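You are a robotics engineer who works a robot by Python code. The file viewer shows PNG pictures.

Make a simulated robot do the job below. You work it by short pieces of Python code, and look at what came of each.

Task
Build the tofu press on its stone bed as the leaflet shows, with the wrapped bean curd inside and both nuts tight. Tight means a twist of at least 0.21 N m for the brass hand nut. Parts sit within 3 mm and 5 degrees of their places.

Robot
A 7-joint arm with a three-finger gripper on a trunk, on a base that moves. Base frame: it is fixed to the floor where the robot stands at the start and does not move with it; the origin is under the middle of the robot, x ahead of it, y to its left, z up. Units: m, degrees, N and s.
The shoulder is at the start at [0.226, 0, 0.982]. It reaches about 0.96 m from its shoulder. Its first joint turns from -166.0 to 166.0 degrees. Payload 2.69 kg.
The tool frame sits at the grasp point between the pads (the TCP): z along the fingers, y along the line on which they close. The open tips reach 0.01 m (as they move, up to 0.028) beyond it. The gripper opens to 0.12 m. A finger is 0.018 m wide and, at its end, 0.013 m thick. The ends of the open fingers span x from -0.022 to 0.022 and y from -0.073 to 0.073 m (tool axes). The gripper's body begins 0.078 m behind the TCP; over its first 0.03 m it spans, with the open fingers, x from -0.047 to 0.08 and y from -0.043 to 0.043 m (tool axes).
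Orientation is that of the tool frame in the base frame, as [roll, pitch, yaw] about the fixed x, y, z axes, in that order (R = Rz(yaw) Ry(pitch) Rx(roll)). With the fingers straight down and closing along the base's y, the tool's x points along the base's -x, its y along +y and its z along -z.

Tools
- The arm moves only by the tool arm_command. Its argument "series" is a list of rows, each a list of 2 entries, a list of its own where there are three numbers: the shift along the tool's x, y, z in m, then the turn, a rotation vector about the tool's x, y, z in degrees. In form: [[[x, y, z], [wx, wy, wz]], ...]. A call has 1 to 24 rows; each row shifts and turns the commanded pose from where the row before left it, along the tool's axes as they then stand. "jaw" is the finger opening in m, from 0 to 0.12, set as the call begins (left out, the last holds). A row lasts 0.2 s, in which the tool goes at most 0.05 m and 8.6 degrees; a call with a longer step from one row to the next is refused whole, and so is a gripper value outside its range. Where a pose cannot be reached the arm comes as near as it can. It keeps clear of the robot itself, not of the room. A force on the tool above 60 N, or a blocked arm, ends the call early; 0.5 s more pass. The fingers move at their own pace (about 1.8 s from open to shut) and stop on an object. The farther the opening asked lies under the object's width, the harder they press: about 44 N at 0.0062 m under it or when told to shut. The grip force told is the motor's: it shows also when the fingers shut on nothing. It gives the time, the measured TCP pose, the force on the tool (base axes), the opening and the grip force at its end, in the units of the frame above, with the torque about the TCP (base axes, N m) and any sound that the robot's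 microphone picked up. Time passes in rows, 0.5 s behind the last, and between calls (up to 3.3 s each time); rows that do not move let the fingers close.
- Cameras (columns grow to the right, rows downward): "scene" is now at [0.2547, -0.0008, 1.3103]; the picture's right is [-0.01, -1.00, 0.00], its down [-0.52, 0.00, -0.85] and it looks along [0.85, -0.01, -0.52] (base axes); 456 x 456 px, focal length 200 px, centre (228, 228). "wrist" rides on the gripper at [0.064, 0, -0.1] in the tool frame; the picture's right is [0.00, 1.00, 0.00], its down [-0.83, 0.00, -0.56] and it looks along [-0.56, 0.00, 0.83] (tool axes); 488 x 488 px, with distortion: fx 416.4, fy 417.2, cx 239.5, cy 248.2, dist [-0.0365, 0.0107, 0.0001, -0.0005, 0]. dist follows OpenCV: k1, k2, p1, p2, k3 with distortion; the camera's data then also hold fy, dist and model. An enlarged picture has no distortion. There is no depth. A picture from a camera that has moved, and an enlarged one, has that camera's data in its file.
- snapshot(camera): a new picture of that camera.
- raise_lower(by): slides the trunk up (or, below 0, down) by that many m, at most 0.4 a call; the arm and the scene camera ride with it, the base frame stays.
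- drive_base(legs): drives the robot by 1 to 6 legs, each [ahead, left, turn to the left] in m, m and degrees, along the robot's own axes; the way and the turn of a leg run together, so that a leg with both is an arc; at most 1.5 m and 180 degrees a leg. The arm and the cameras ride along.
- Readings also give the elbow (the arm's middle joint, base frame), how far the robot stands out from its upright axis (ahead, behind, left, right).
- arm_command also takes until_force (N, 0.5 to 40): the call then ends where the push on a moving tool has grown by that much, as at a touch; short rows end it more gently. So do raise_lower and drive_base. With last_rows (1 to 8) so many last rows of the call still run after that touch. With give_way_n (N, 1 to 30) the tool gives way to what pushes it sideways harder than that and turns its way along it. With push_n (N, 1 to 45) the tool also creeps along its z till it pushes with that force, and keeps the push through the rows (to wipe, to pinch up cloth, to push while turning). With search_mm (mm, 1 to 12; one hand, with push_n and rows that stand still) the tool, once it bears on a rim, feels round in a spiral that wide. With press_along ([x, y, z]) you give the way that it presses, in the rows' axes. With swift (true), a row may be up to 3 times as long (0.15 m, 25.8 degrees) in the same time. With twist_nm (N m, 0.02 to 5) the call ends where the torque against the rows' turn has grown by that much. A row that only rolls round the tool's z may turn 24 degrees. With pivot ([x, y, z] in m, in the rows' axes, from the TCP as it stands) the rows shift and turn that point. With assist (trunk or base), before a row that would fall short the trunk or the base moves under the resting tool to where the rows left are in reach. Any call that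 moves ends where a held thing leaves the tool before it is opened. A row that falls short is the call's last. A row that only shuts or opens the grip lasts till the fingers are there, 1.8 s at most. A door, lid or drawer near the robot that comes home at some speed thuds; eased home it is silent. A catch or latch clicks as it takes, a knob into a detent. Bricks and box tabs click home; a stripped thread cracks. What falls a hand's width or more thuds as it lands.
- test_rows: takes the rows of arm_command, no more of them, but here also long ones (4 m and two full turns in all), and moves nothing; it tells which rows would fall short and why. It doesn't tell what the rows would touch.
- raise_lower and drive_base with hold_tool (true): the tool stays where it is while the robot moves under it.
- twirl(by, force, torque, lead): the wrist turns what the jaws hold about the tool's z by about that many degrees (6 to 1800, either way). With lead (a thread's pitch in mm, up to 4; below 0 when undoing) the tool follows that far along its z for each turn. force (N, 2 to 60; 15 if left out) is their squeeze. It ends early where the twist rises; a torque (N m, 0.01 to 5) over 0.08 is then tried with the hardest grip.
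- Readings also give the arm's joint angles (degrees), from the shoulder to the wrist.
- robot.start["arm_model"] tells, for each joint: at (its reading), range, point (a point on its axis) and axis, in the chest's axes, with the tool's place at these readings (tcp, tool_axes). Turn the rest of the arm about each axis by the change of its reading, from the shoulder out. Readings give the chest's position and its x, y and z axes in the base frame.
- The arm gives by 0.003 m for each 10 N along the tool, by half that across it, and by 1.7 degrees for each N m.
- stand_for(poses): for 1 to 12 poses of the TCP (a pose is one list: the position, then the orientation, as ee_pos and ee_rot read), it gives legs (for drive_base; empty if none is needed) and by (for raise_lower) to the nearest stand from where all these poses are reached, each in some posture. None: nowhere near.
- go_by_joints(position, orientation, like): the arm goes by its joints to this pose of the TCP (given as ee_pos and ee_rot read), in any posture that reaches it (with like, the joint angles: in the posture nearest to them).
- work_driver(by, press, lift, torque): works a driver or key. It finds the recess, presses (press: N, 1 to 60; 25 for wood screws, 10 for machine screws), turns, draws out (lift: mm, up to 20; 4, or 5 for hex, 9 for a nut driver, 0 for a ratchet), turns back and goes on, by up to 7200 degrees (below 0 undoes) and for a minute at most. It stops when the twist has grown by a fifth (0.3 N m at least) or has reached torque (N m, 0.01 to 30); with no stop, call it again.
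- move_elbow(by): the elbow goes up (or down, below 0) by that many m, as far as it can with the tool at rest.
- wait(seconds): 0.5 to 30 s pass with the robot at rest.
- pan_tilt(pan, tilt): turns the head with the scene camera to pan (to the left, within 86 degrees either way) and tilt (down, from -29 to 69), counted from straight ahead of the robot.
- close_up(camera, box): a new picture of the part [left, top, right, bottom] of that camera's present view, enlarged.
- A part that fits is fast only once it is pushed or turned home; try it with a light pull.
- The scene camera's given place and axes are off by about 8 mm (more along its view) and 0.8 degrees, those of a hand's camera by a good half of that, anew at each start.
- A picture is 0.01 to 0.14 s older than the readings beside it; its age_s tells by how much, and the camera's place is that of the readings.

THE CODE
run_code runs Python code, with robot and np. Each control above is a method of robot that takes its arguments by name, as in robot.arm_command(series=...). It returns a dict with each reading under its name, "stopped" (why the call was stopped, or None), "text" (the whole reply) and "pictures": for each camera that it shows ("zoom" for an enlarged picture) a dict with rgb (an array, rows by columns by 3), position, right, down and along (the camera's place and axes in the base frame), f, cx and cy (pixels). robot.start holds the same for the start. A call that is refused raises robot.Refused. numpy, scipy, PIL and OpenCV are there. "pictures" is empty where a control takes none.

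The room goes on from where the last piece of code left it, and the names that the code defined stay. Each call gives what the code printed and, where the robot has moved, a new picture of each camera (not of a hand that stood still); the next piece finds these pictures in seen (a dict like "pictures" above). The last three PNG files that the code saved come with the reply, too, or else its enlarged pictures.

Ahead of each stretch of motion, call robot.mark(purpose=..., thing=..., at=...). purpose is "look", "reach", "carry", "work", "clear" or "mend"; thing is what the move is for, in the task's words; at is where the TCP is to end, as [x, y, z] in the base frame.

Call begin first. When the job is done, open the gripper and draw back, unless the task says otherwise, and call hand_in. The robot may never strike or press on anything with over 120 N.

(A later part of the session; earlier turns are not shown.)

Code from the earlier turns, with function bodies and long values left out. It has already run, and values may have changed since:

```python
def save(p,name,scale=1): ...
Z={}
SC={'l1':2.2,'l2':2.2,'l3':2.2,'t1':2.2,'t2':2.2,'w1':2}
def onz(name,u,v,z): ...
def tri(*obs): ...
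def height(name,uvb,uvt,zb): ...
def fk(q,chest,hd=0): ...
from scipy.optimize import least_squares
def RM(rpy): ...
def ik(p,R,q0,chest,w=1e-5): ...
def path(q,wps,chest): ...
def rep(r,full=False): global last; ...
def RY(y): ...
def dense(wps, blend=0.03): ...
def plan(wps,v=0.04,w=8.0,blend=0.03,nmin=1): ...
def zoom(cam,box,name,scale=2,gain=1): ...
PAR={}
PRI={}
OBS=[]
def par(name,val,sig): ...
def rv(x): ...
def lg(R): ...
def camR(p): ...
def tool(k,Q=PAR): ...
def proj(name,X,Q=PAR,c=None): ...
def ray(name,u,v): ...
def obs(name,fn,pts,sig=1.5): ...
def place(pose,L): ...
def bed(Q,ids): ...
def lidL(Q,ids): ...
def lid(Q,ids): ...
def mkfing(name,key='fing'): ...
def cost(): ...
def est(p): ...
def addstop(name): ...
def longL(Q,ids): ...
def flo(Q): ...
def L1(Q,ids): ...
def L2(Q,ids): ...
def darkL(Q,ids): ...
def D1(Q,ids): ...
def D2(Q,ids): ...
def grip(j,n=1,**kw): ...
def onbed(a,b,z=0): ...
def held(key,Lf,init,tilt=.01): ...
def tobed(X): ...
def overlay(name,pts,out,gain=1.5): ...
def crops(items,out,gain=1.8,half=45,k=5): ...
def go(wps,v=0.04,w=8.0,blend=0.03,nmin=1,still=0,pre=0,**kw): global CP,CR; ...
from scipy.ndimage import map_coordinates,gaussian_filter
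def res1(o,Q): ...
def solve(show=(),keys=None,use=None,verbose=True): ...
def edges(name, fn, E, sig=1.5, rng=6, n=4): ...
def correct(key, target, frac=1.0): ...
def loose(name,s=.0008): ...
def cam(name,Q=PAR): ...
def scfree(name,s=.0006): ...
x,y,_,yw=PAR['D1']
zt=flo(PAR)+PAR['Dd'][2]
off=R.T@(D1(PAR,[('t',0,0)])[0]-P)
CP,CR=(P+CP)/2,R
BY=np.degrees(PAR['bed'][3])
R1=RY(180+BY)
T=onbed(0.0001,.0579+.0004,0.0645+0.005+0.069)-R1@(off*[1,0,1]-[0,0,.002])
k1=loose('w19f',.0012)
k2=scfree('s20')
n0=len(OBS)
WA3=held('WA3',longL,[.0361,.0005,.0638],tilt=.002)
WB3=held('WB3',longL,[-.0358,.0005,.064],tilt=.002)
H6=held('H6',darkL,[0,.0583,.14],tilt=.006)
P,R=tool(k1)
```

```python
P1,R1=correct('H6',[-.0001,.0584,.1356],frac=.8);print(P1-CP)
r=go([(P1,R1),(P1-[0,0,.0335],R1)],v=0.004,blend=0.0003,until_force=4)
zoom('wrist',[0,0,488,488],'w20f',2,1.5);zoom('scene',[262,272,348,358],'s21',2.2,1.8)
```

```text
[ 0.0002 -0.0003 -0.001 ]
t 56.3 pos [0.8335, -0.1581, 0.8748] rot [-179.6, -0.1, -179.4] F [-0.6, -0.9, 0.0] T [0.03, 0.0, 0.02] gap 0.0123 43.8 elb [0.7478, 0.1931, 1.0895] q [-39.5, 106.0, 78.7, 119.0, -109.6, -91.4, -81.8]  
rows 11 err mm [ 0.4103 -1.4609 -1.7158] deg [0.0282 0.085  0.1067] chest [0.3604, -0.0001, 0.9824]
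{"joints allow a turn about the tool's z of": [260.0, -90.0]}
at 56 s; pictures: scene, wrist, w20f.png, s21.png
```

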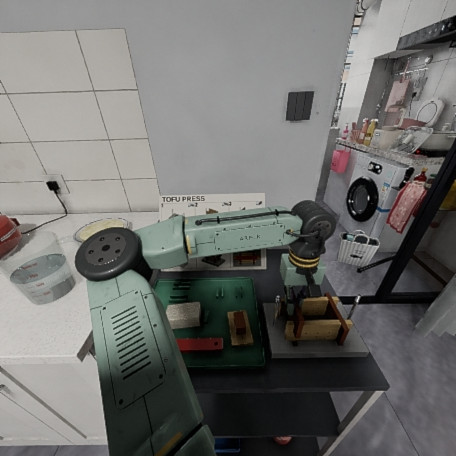

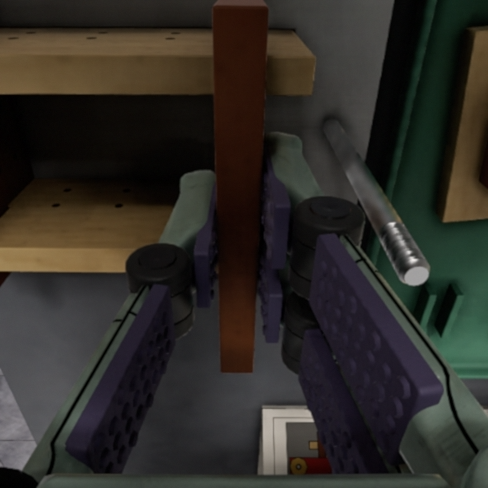

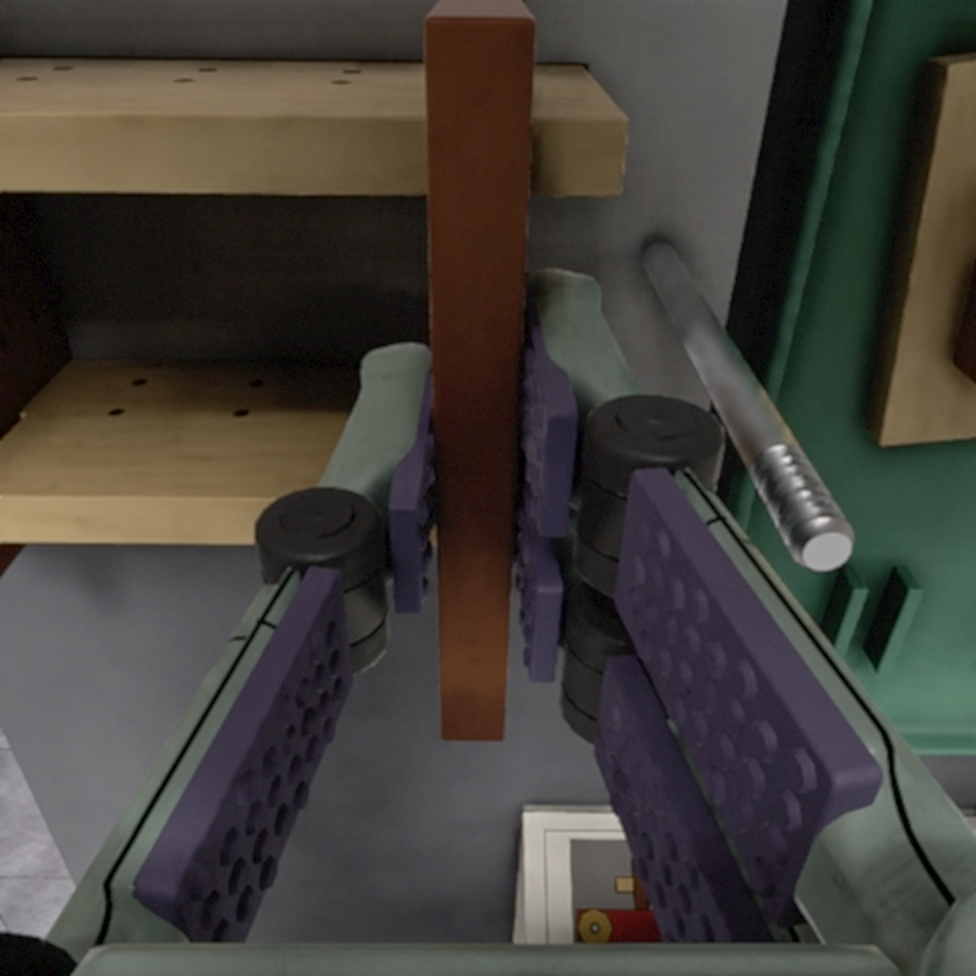

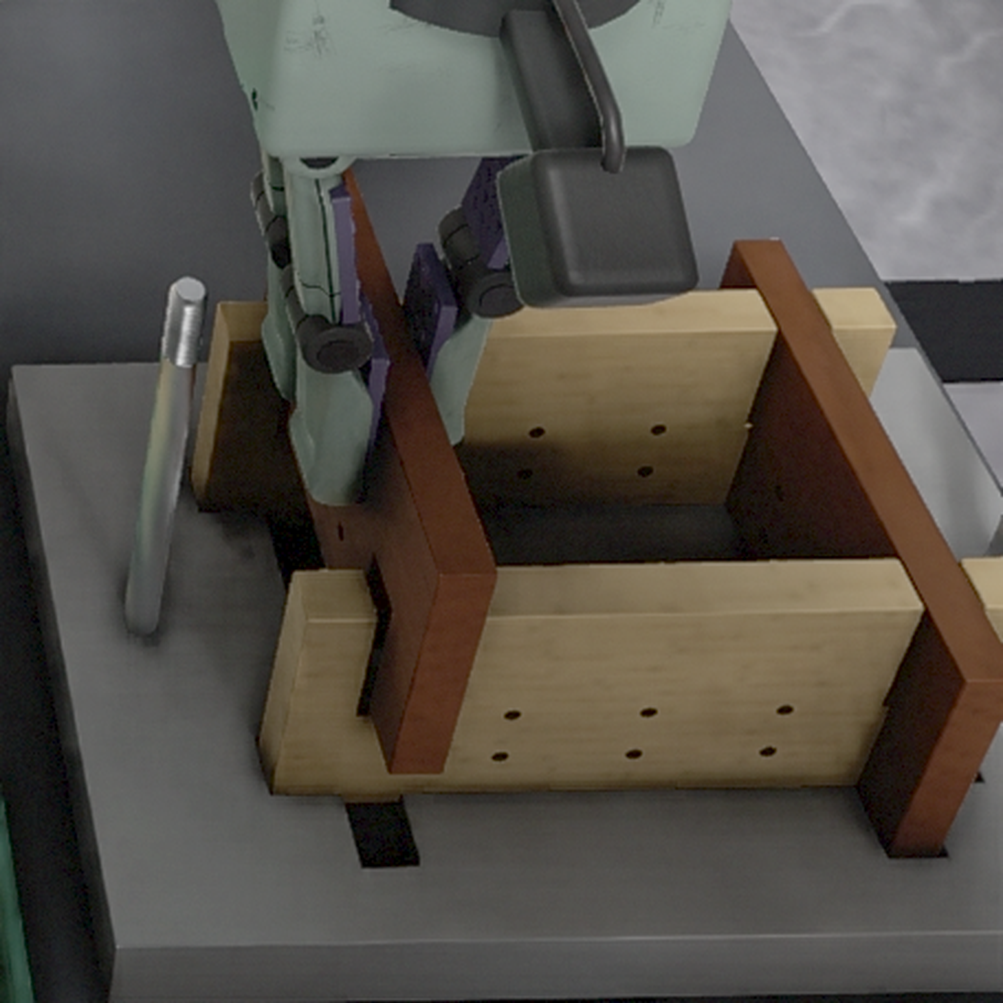

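```python
k1=loose('w20f',.0015);k2=scfree('s21');n0=len(OBS)
obs('w20f',WB3,[(('t',-1,1),(629,120)),(('t',1,1),(622,196))])
obs('w20f',bed,[(('p',1),(827,550)),(('l',-1,1,1),(587,64))])
H7=held('H7',darkL,[0,.0583,.102],tilt=.004)
obs('w20f',H7,[(('t',-1,-1),(425,17)),(('t',-1,1),(535,18)),(('t',1,-1),(442,739)),(('t',1,1),(504,740))])
obs('s21',H7,[(('t',-1,1),(439,575)),(('t',-1,-1),(498,573)),(('b',-1,1),(388,773)),(('b',-1,-1),(442,772)),(('d',-1,1,-1),(371,549)),(('d',-1,1,1),(391,604))])
obs('s21',bed,[(('c',-1,1),(117,947)),(('c',1,1),(12,366)),(('c',1,-1),(917,348)),(('s',-1,1,1),(361,867)),(('s',-1,1,-1),(420,865)),(('s',-1,-1,1),(949,857)),(('p',1),(188,289))])
solve(['H7',k2],keys=[k1,k2,'H7'],use=OBS[n0:])
P,R=tool(k1);print(P-CP,np.degrees(lg(R@CR.T)))
print(tobed(H7(PAR,[('s',i,0,0) for i in (-1,1)])))
```

```text
w20f/WB3 0.9(1.2@0); w20f/bed 0.5(0.5@1); w20f/H7 0.3(0.4@2); s21/H7 1.4(3.2@5); s21/bed 0.5(1.3@5)
H7 [0.0003 0.0572 0.1026 0.0029 0.0009 0.0008] 
   +- [0.0002 0.0002 0.0004 0.003  0.0028 0.0024]
sc26 [ 0.0005 -0.0002 -0.0007] 
   +- [0.0003 0.0002 0.0004]
[ 0.0002 -0.0006 -0.0018] [-0.0078  0.0608  0.1667]
[[-0.0355  0.0573  0.0339]
 [ 0.0359  0.0574  0.0339]]
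at 56 s; pictures: none, as the robot has not moved
```

```python
P0=CP.copy();P1=CP+[-.0001,.0007,-.0015]
r=go([(P1,CR),(P1+[-.0002,0,-.041],CR)],v=0.004,blend=0.0005,until_force=7)
zoom('wrist',[0,0,488,488],'w21f',2,1.5);zoom('scene',[262,272,348,358],'s22',2.2,1.8)
```

```text
t 59.5 pos [0.8332, -0.1573, 0.837] rot [-179.5, -0.1, -179.4] F [-1.2, 0.3, 0.4] T [0.0, -0.03, -0.02] gap 0.0123 43.8 elb [0.7508, 0.1961, 1.0684] q [-39.3, 102.9, 82.7, 120.9, -104.9, -89.0, -82.8] STOP stopped in row 13: the force on the tool changed by as much as was asked; the commanded pose now lies on the row's line, as far along as the tool got
rows 13 err mm [0. 0. 0.] deg [-0.0718  0.0841  0.1068] chest [0.3603, -0.0001, 0.9823]
{"joints allow a turn about the tool's z of": [250.0, -90.0]}
at 60 s; pictures: scene, wrist, w21f.png, s22.png
```

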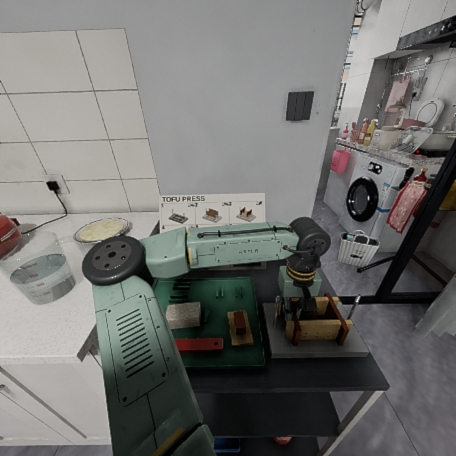

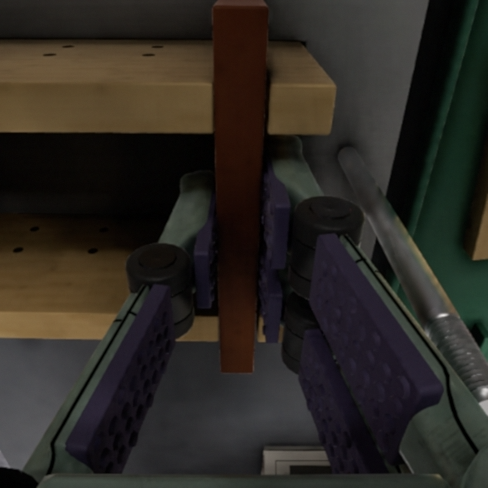

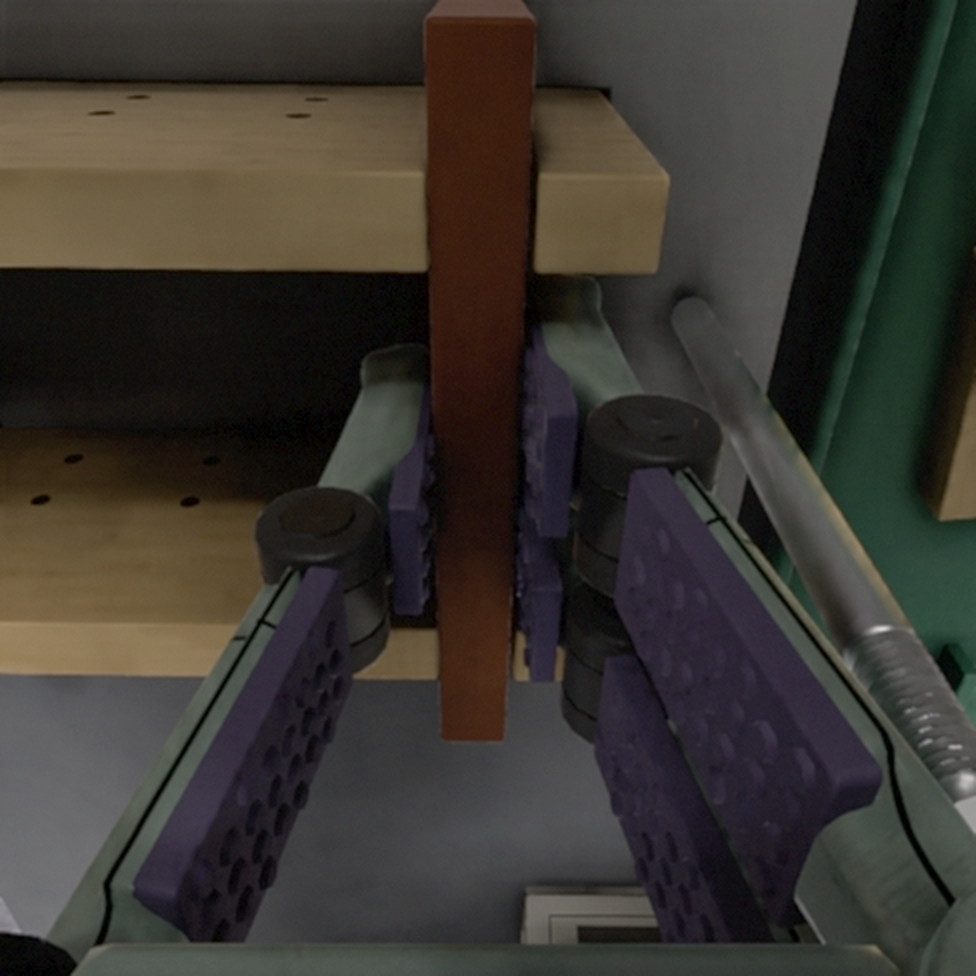

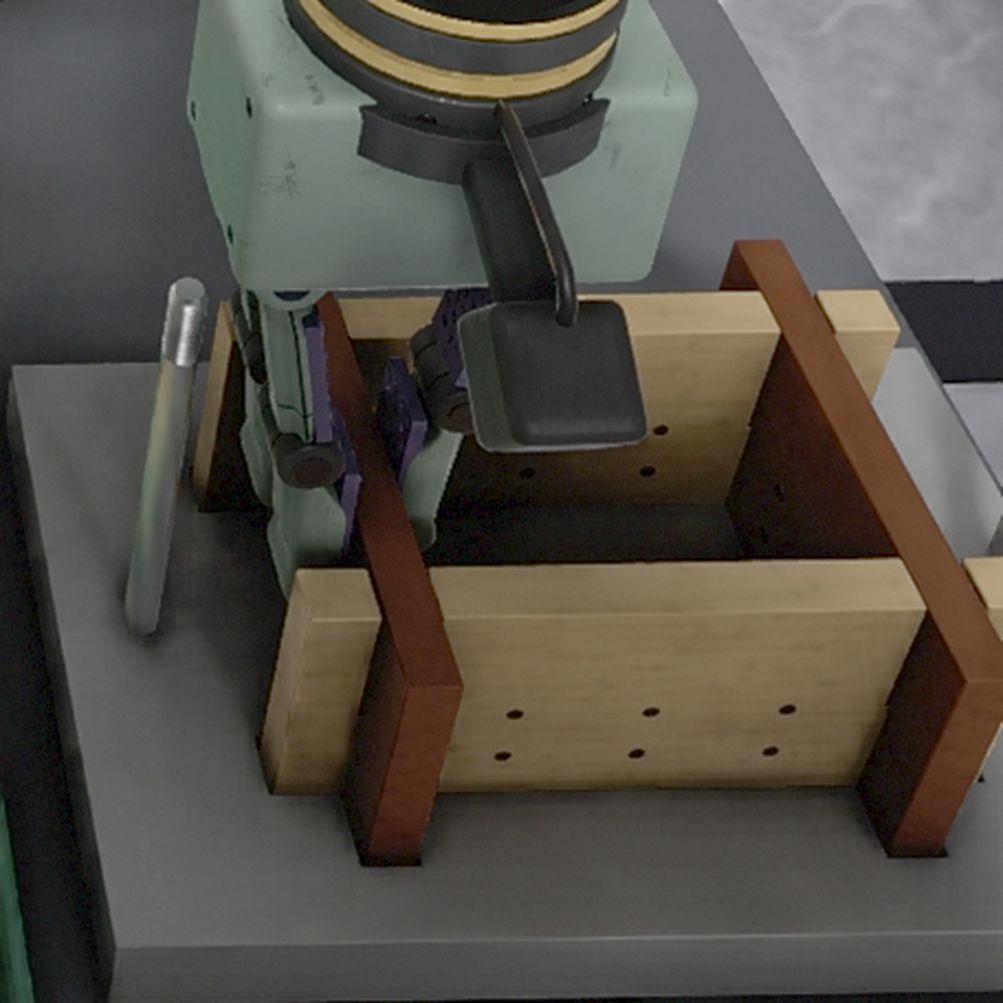

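```python
def raybox(o,D,c,R,h):
    # least signed distance of each ray to a box
    t0=D@(c-o);ts=t0[:,None]+np.linspace(-.07,.07,281)[None]
    X=(o+ts[...,None]*D[:,None]-c)@R;q=abs(X)-h
    return (np.linalg.norm(np.maximum(q,0),axis=2)+np.minimum(q.max(2),0)).min(1)
def snap(name,segs,rng=7,n=5):
    p=Z[name];s=SC[name];im=gaussian_filter((p['rgb']/255.),(.6,.6,0));out=[]
    for q0,q1 in segs:
        q0,q1=np.array(q0,float),np.array(q1,float);d=(q1-q0)/np.linalg.norm(q1-q0);nn=np.array([-d[1],d[0]])
        for t in np.linspace(0,1,n):
            c=q0+t*(q1-q0)+np.linspace(-4,4,9)[:,None]*d;o=np.arange(-rng,rng+.01,.25)
            pts=(c[:,None]+o[None,:,None]*nn)/s-.5
            prof=np.stack([map_coordinates(im[...,ch],[pts[...,1],pts[...,0]],order=3,mode='nearest').mean(0) for ch in range(3)],1)
            out.append(c[4]+o[np.linalg.norm(np.gradient(prof,axis=0),axis=1).argmax()]*nn)
    return np.array(out)
SIL={'s5t':[((335,444),(535,424)),((313,460),(299,545)),((299,570),(312,615)),((335,626),(545,603)),((563,480),(562,585))],
'w5f':[((45,232),(150,510)),((55,198),(95,174)),((115,169),(265,154)),((292,175),(324,330))],
'w6f':[((10,257),(190,237)),((228,265),(284,470)),((5,612),(52,705)),((80,723),(170,717))],
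'w10f':[((8,390),(92,575)),((88,612),(35,698))]}
SP_={k:snap(k,v) for k,v in SIL.items()}
def fit_tofu(SP_):
    RS=[(ray(k,0,0)[0],np.array([ray(k,*uv)[1] for uv in v])) for k,v in SP_.items()]
    def f(x):
        c=np.array([x[0],x[1],flo(PAR)+x[5]]);return np.r_[np.concatenate([raybox(o,D,c,rv([0,0,x[2]]),x[3:6]-x[6])-x[6] for o,D in RS])/.0003,(x[6]-.004)/.002]
    S=least_squares(f,[.868,.148,.13,.027,.049,.0225,.004],x_scale=.002,loss='soft_l1');print(S.x,np.sqrt((S.fun**2).mean()));return S.x
TF=fit_tofu(SP_);print(flo(PAR),PAR['lid'],PAR['lidd'])
# finger tip depth
for nm,uv,xx in (('w13f',(386,348),.009),('w13f',(580,272),.022),('w5f',(374,346),.009),('w5f',(586,272),.022)):
    o,d=ray(nm,*uv);P,R=tool(addstop(nm));o=R.T@(o-P);d=R.T@d;print(o+d*(xx-o[0])/d[0])
```

```text
[0.8637 0.1507 0.1136 0.027  0.0486 0.0211 0.0014] 1.5509817151635956
0.7552037680303657 [ 0.8342 -0.0155  0.7652  0.1341] [0.0508 0.0287 0.01   0.0257 0.0136 0.0308]
[ 0.009  -0.0154  0.0266]
[0.022  0.0163 0.0276]
[ 0.009  -0.0175  0.0274]
[0.022  0.0173 0.0276]
at 60 s; pictures: none, as the robot has not moved
```

```python
Z['w21f']['cmd']=(np.array([P1[0],P1[1]-.0004,.8365]),rv(np.radians([0,.06,.15]))@CR)
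CP,CR=est(Z['w21f']);print(CP)
robot.mark(purpose='clear',thing='second dark end wall',at=[CP[0],CP[1],0.935])
r=go([([CP[0],CP[1],0.935],CR)],pre=1,jaw=0.022)
robot.mark(purpose='reach',thing='wrapped bean curd',at=[TF[0],TF[1],0.817])
R1=RY(90+np.degrees(TF[2]))
r=go([([.84,-.06,0.945],RY(155)),([TF[0],TF[1],0.92],RY(103)),([TF[0],TF[1],0.865],R1)],v=0.04,w=8.4,blend=0.04,jaw=0.075)
zoom('wrist',[0,0,488,488],'w22f',2,1.2);zoom('scene',[140,265,226,351],'s23',2.2,1.2);zoom('scene',[272,280,362,370],'s23b',2.2,1.5)
```

```text
[ 0.833  -0.1568  0.8365]
t 61.4 pos [0.8334, -0.1583, 0.9352] rot [-179.5, -0.1, -179.4] F [-0.2, -0.6, -0.3] T [0.01, 0.01, 0.03] gap 0.0225 0.1 elb [0.7425, 0.1884, 1.1115] q [-39.2, 109.1, 71.9, 114.7, -115.2, -97.0, -80.7]  
rows 6 err mm [ 0.3975 -1.4924  0.2   ] deg [ 0.0032  0.0244 -0.0929] chest [0.3595, 0.0004, 0.9823]
{"joints allow a turn about the tool's z of": [260.0, -100.0]}
t 64.2 pos [0.8652, 0.1504, 0.8641] rot [-179.6, -0.1, 96.3] F [0.6, -0.2, -0.5] T [-0.02, -0.01, -0.04] gap 0.0741 0.0 elb [0.5637, 0.3385, 1.0527] q [-78.6, 100.8, 78.6, 114.3, -104.7, -96.1, 46.4]  
rows 12 err mm [ 1.4716 -0.3134 -0.9   ] deg [ 0.0547  0.4087 -0.2111] chest [0.3596, 0.0004, 0.9819]
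{"joints allow a turn about the tool's z of": [120.0, -120.0]}
at 64 s; pictures: scene, wrist, w22f.png, s23.png, s23b.png
```

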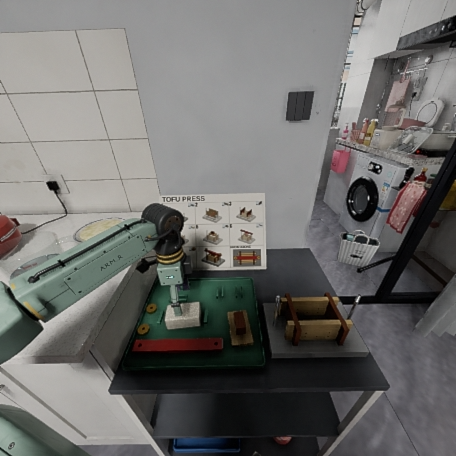

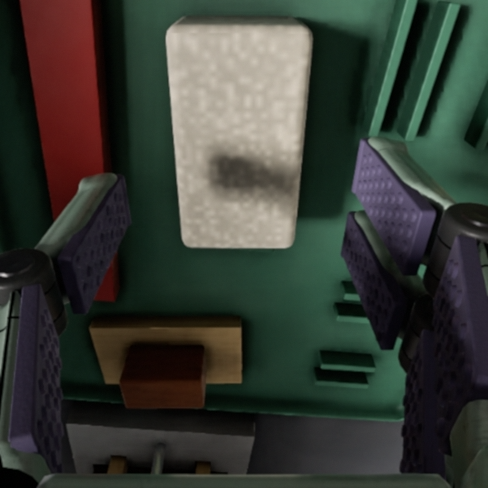

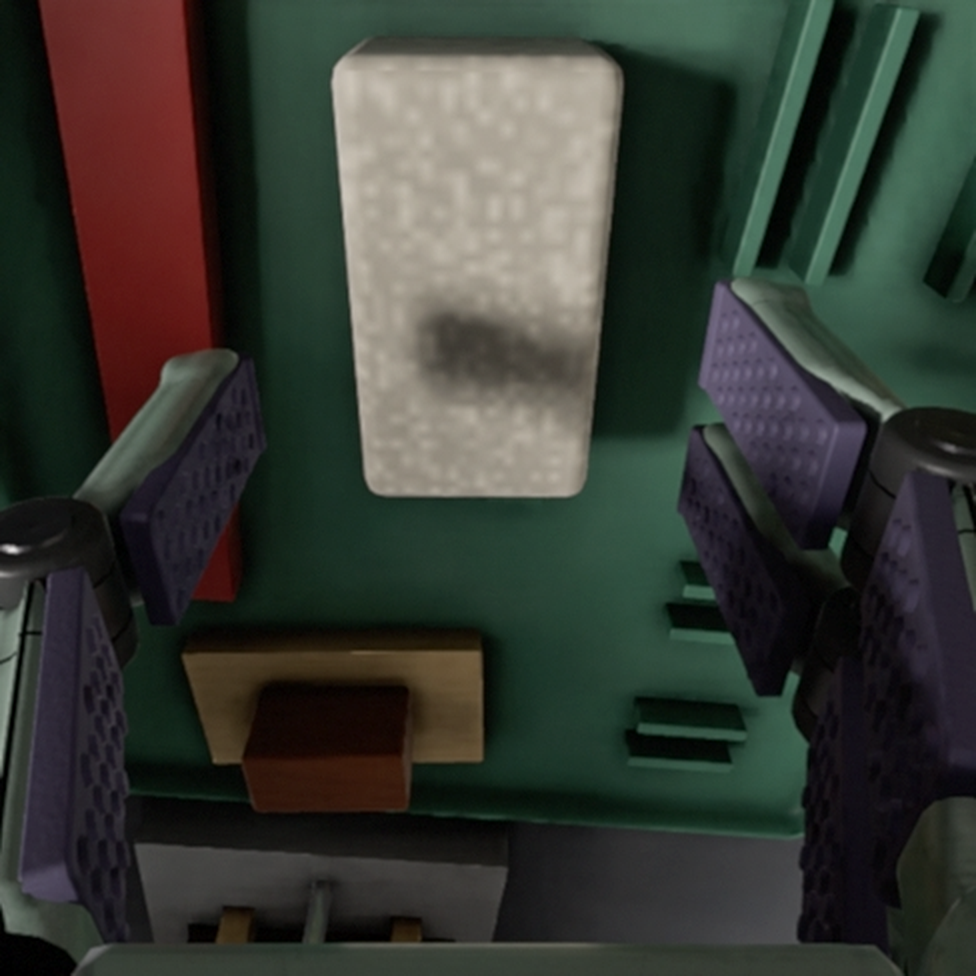

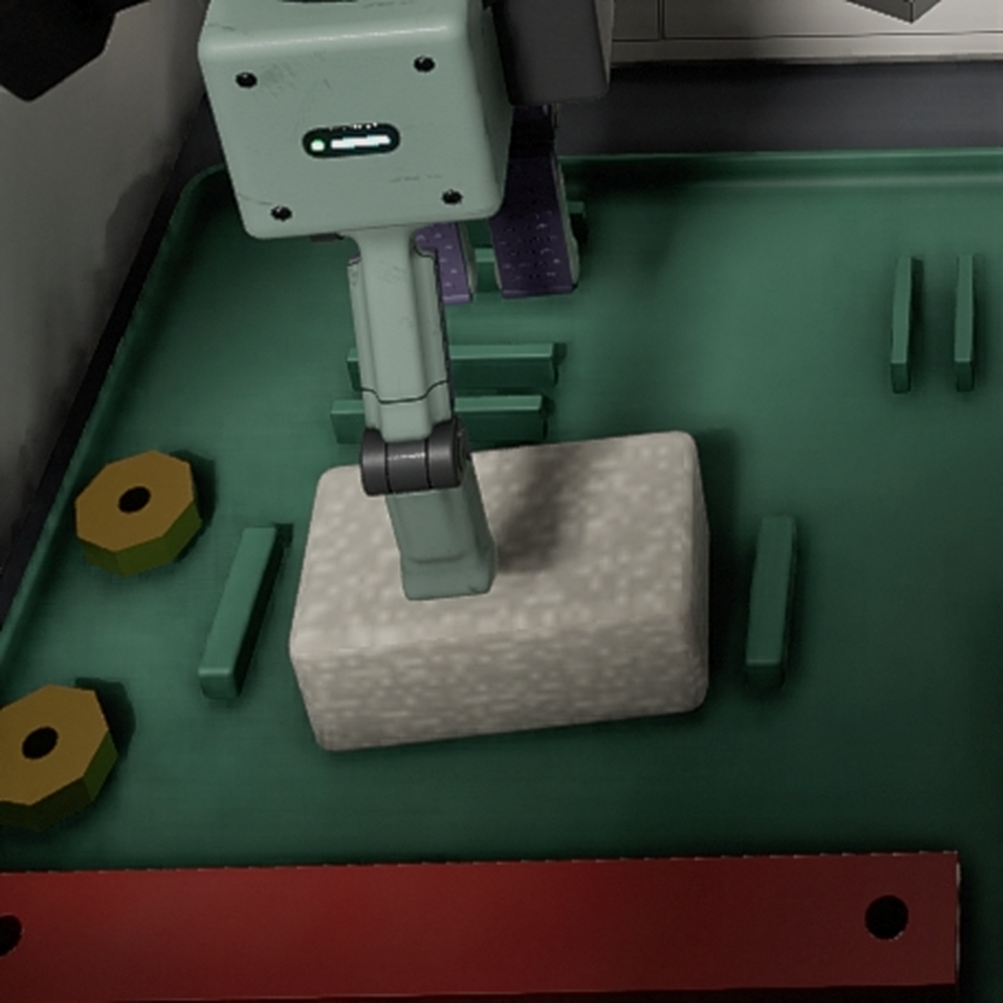

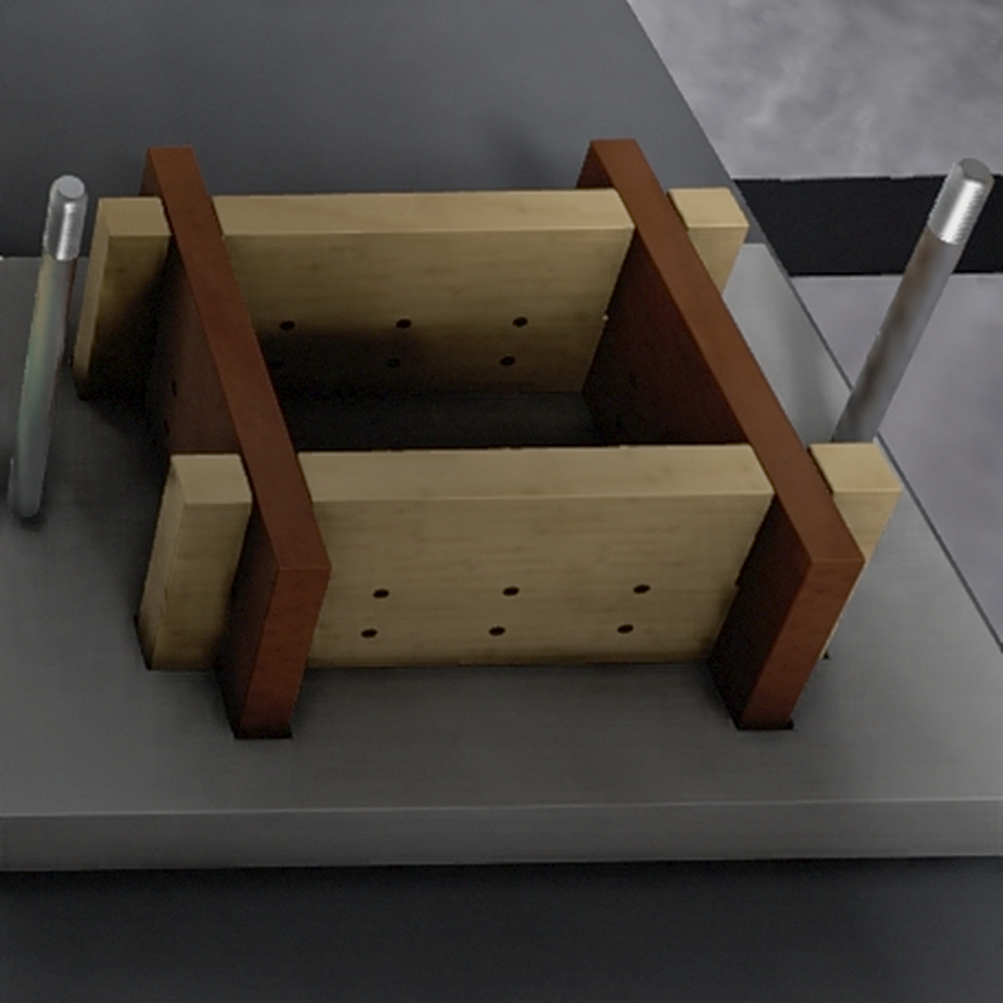

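```python
k1=loose('w22f',.001);PRI[k1][1][3:]=.003;n0=len(OBS)
obs('w22f',lid,[(('t',-1,1),(181,652)),(('t',1,1),(484,648)),(('t',1,-1),(483,762)),(('t',-1,-1),(213,764)),(('h',-1,1),(242,758)),(('h',1,1),(412,756)),(('h',1,-1),(410,811)),(('h',-1,-1),(252,813))],2)
obs('w22f',bed,[(('c',-1,1),(134,841)),(('c',1,1),(509,868))],2)
solve(keys=[k1],use=OBS[n0:])
P,R=tool(k1);print(P-CP,np.degrees(lg(R@CR.T)))
SP_['w22f']=snap('w22f',[((333,95),(364,470)),((623,95),(586,470)),((390,496),(560,497)),((385,38),(575,40))],rng=4)
SP_['s23']=snap('s23',[((490,449),(670,432)),((316,490),(291,630)),((291,670),(313,730)),((345,750),(685,713)),((708,520),(707,690))],rng=4)
TF=fit_tofu({k:SP_[k] for k in ('w22f','s23','w5f','w6f')})
for uv in [(148,149),(190,148),(275,570),(331,568),(592,141),(634,139),(809,561),(865,560)]: print(tobed(onz('s23b',*uv,PAR['bed'][2]+.064)))
```

```text
w22f/lid 1.4(4.1@5); w22f/bed 1.1(2.1@0)
[-0.0006 -0.0001 -0.0016] [ 0.0406  0.2414 -0.1114]
[0.8636 0.1507 0.1159 0.0274 0.0487 0.0211 0.0025] 1.7050105431328435
[0.0576 0.0635 0.064 ]
[0.0576 0.0525 0.064 ]
[-0.0575  0.0642  0.064 ]
[-0.0572  0.052   0.064 ]
[ 0.0573 -0.0519  0.064 ]
[ 0.0577 -0.063   0.064 ]
[-0.0575 -0.0511  0.064 ]
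[-0.0575 -0.0632  0.064 ]
at 64 s; pictures: none, as the robot has not moved
```

```python
CP,CR=P,R
R1=RY(90+np.degrees(TF[2]))
r=go([([TF[0],TF[1],0.8162],R1)],v=0.02,jaw=0.066)
r=grip(0.0522,3)
zoom('wrist',[0,0,488,488],'w23f',2,1.2);zoom('scene',[145,272,221,348],'s24',2.2,1.2)
```

```text
t 65.5 pos [0.865, 0.1523, 0.8187] rot [179.9, 0.0, 96.2] F [0.4, -0.2, -0.2] T [0.05, 0.03, 0.04] gap 0.0657 0.0 elb [0.5616, 0.3432, 1.0296] q [-79.0, 96.8, 82.9, 116.5, -99.1, -93.2, 45.7]  
rows 4 err mm [1.4226 1.5778 2.5   ] deg [ 0.0112 -0.0994 -0.441 ] chest [0.3595, 0.0004, 0.9819]
{"joints allow a turn about the tool's z of": [120.0, -200.0]}
t 66.5 pos [0.865, 0.1521, 0.8187] rot [179.9, 0.1, 96.6] F [-0.5, 0.0, 0.7] T [0.01, -0.05, 0.07] gap 0.055 17.6 elb [0.5595, 0.3442, 1.0302] q [-79.1, 97.3, 83.4, 116.6, -99.3, -92.5, 45.5]
at 66 s; pictures: scene, wrist, w23f.png, s24.png
```

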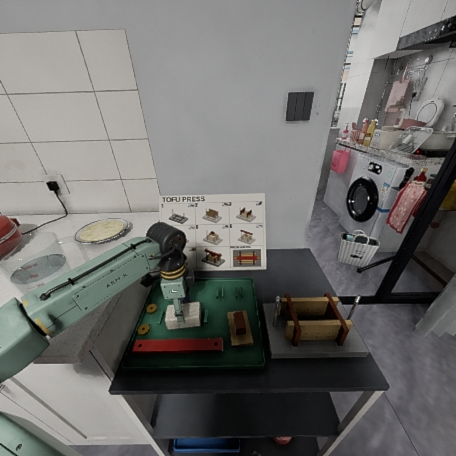

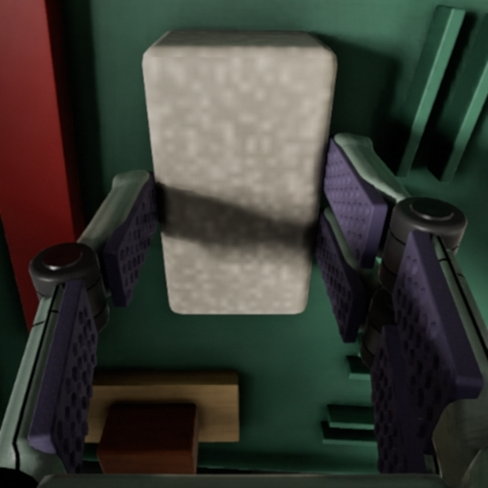

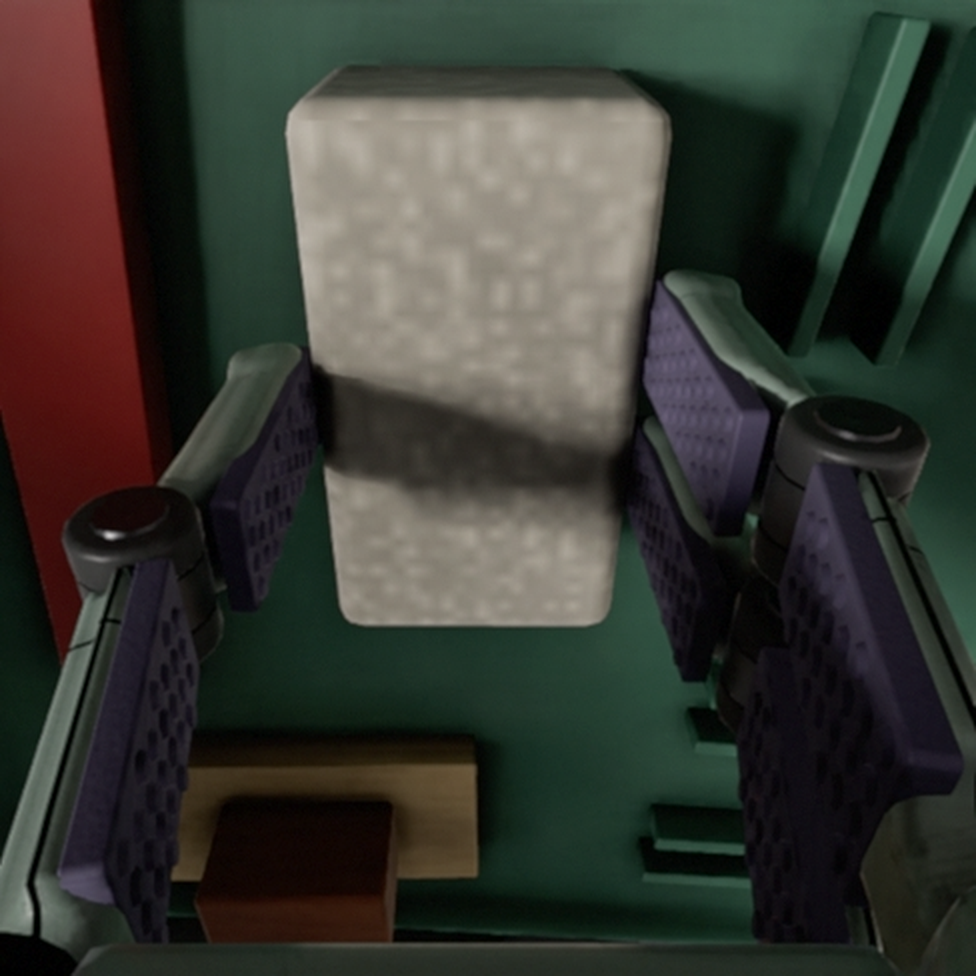

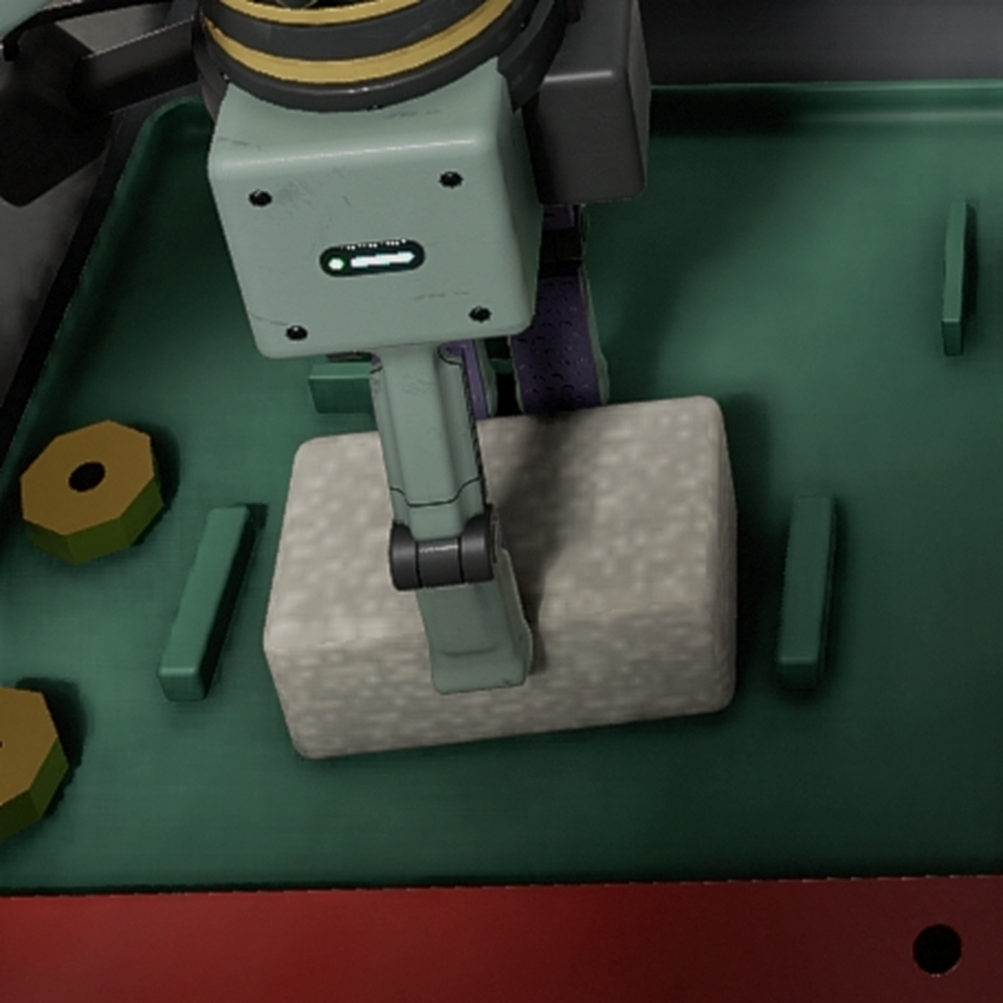

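```python
k1=loose('w23f',.001)
def fit_pose(S_,c0,yaw0,tilt=.01):
    RS=[(ray(k,0,0)[0],np.array([ray(k,*uv)[1] for uv in v])) for k,v in S_.items()]
    def f(x): return np.r_[np.concatenate([raybox(o,D,x[:3],rv([x[3],x[4],0])@rv([0,0,x[5]]),TF[3:6]-TF[6])-TF[6] for o,D in RS])/.0003,x[3:5]/tilt]
    S=least_squares(f,list(c0)+[0,0,yaw0],x_scale=.002,loss='soft_l1');print(S.x,np.sqrt((S.fun**2).mean()));return S.x
X=fit_pose({'w23f':snap('w23f',[((287,150),(304,320)),((328,520),(339,600)),((669,145),(659,250)),((620,530),(612,600)),((375,626),(580,627)),((365,66),(600,68))],rng=4)},[TF[0],TF[1],.776],TF[2],.002)
P,R=tool(k1);off=R.T@(X[:3]-P);print('in hand',off,'tip depth',.027-(off[2]-TF[5]),P-CP)
if .027-(off[2]-TF[5])>.0055:
    CP,CR=P,R
    R1=RY(90+BY)
    T=onbed(0,0.0003,.064+.007+TF[5])-R1@off
    robot.mark(purpose='carry',thing='wrapped bean curd',at=(T-[0,0,.041]).tolist())
    r=go([([CP[0],CP[1],0.90],CR),([.855,.03,0.977],RY(94)),([T[0],T[1],0.977],R1),(T,R1)],v=0.032,blend=0.028)
    zoom('wrist',[0,0,488,488],'w24f',2,1.2);zoom('scene',[272,275,362,365],'s25',2.2,1.5)
```

```text
[ 0.8642  0.1508  0.7756 -0.0003 -0.      0.1199] 0.38460139249741165
in hand [-0.001  -0.      0.0418] tip depth 0.006300911851169887 [0.0005 0.0011 0.0012]
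t 70.5 pos [0.8331, -0.2147, 0.9107] rot [179.7, -0.1, 90.4] F [-0.7, 0.0, -2.1] T [-0.01, 0.01, 0.02] gap 0.055 17.3 elb [0.7704, 0.1387, 1.1026] q [-29.5, 107.9, 76.6, 112.0, -111.4, -95.1, 4.2]  
rows 18 err mm [ 0.9437 -1.4126  2.832 ] deg [ 0.1028 -0.2991 -0.2674] chest [0.3592, 0.0004, 0.981]
{"joints allow a turn about the tool's z of": [170.0, -180.0]}
at 70 s; pictures: scene, wrist, w24f.png, s25.png
```

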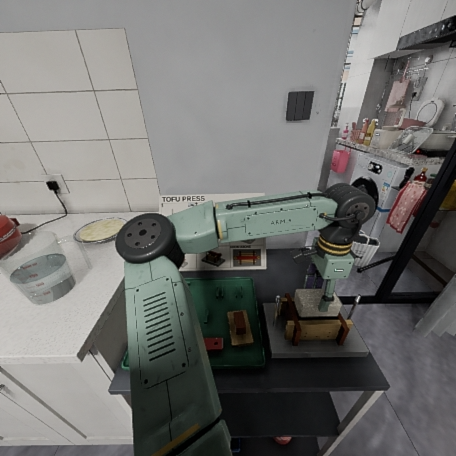

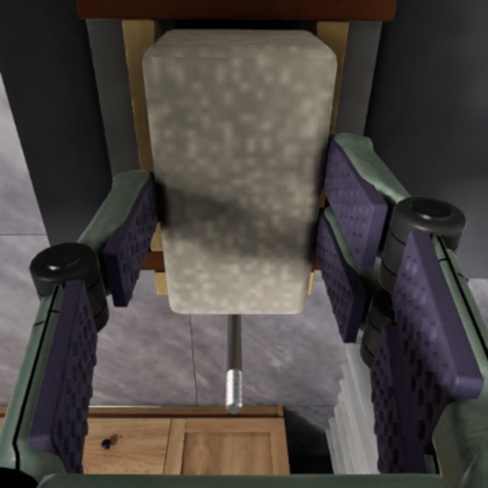

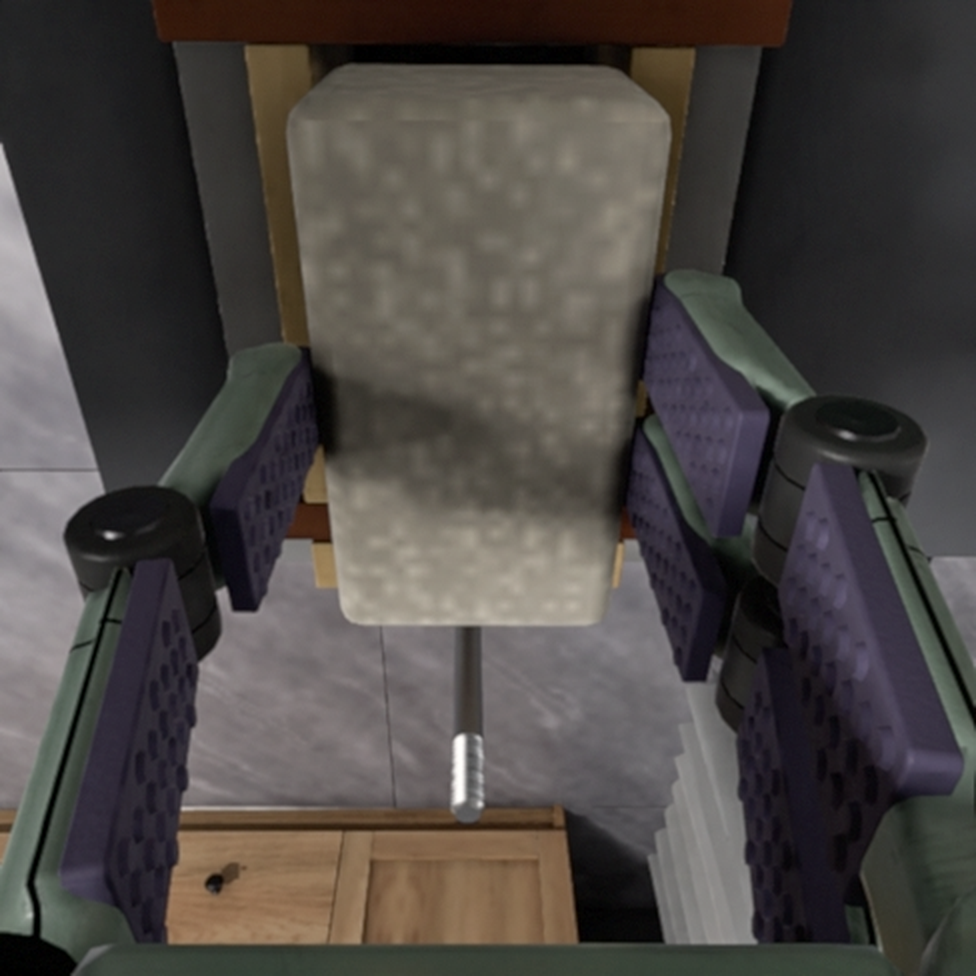

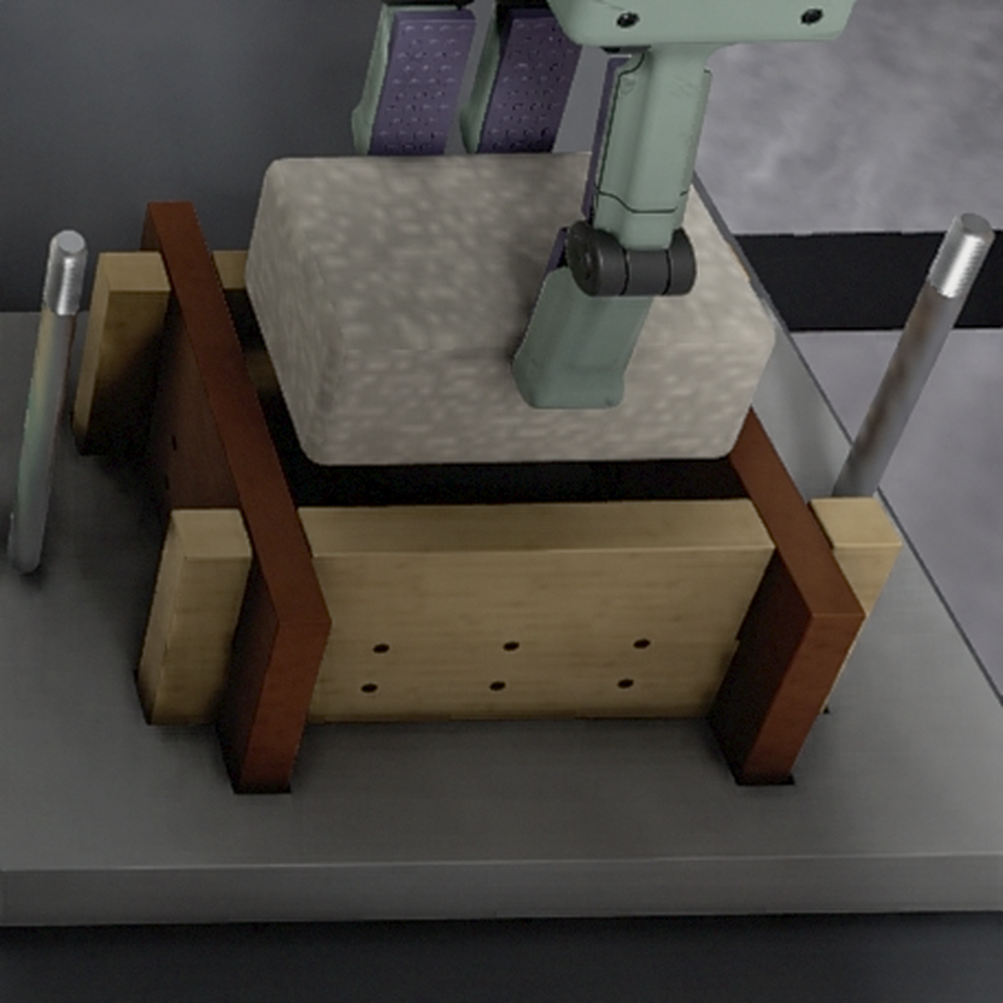

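```python
def bedp(Q,ids): return place(Q['bed'],ids)
k1=loose('w24f',.0012);PRI[k1][1][3:]=.003;k2=scfree('s25');n0=len(OBS)
obs('w24f',bedp,[((-.0574,.0522,.064),(160,41)),((.0576,.0524,.064),(784,47)),((-.0417,-.0796,.064),(317,588)),((.0421,-.0796,.0638),(619,590)),((0,-.102,.1192),(467,812))])
obs('s25',bed,[(('p',1),(68,241)),(('p',-1),(975,225)),(('s',-1,1,1),(235,794)),(('s',-1,1,-1),(292,793)),(('s',-1,-1,-1),(738,784)),(('s',-1,-1,1),(796,783))])
solve(keys=[k1,k2],use=OBS[n0:])
P,R=tool(k1);print(P-CP,np.degrees(lg(R@CR.T)))
X=fit_pose({'w24f':snap('w24f',[((287,150),(304,320)),((328,515),(339,600)),((669,145),(659,250)),((620,530),(610,600)),((375,625),(580,626)),((365,63),(600,66))],rng=4),
's25':snap('s25',[((300,157),(570,153)),((264,180),(245,270)),((250,305),(300,440)),((335,464),(710,458)),((738,440),(772,355))],rng=4)},P+R@off,.012,.01)
print(tobed(X[:3]),R.T@(X[:3]-P))
```

```text
w24f/bedp 0.9(1.8@4); s25/bed 0.8(1.4@5)
[0.0011 0.0008 0.0011] [-0.046  -0.1655  0.0444]
[ 0.8334 -0.2139  0.8672  0.0043 -0.0069  0.0161] 1.2721600958201138
[0.0013 0.0007 0.0932] [-0.0013  0.0001  0.0418]
at 70 s; pictures: none, as the robot has not moved
```

```python
CP,CR=P,R
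dR=rv([-.002,.004,-.0035]);R1=dR@CR
P1=onbed(0.0001,0.0002,.0932-.004)+dR@(P-X[:3])
r=go([(P1,R1),([P1[0],P1[1],0.838+.027+.0012],R1)],v=0.005,blend=0.001,until_force=4)
zoom('wrist',[0,0,488,488],'w25f',2,1.2);zoom('scene',[272,275,362,365],'s26',2.2,1.5)
```

```text
t 73.1 pos [0.8303, -0.2142, 0.866] rot [180.0, 0.0, 90.5] F [-0.3, 0.2, 0.5] T [0.03, -0.12, 0.04] gap 0.055 17.6 elb [0.7761, 0.1418, 1.08] q [-29.5, 105.1, 80.9, 115.0, -107.5, -91.6, 2.8]  
rows 11 err mm [-1.9014 -1.216  -0.2   ] deg [ 0.1607 -0.064  -0.0112] chest [0.3584, 0.0002, 0.9825]
{"joints allow a turn about the tool's z of": [170.0, -180.0]}
at 73 s; pictures: scene, wrist, w25f.png, s26.png
```

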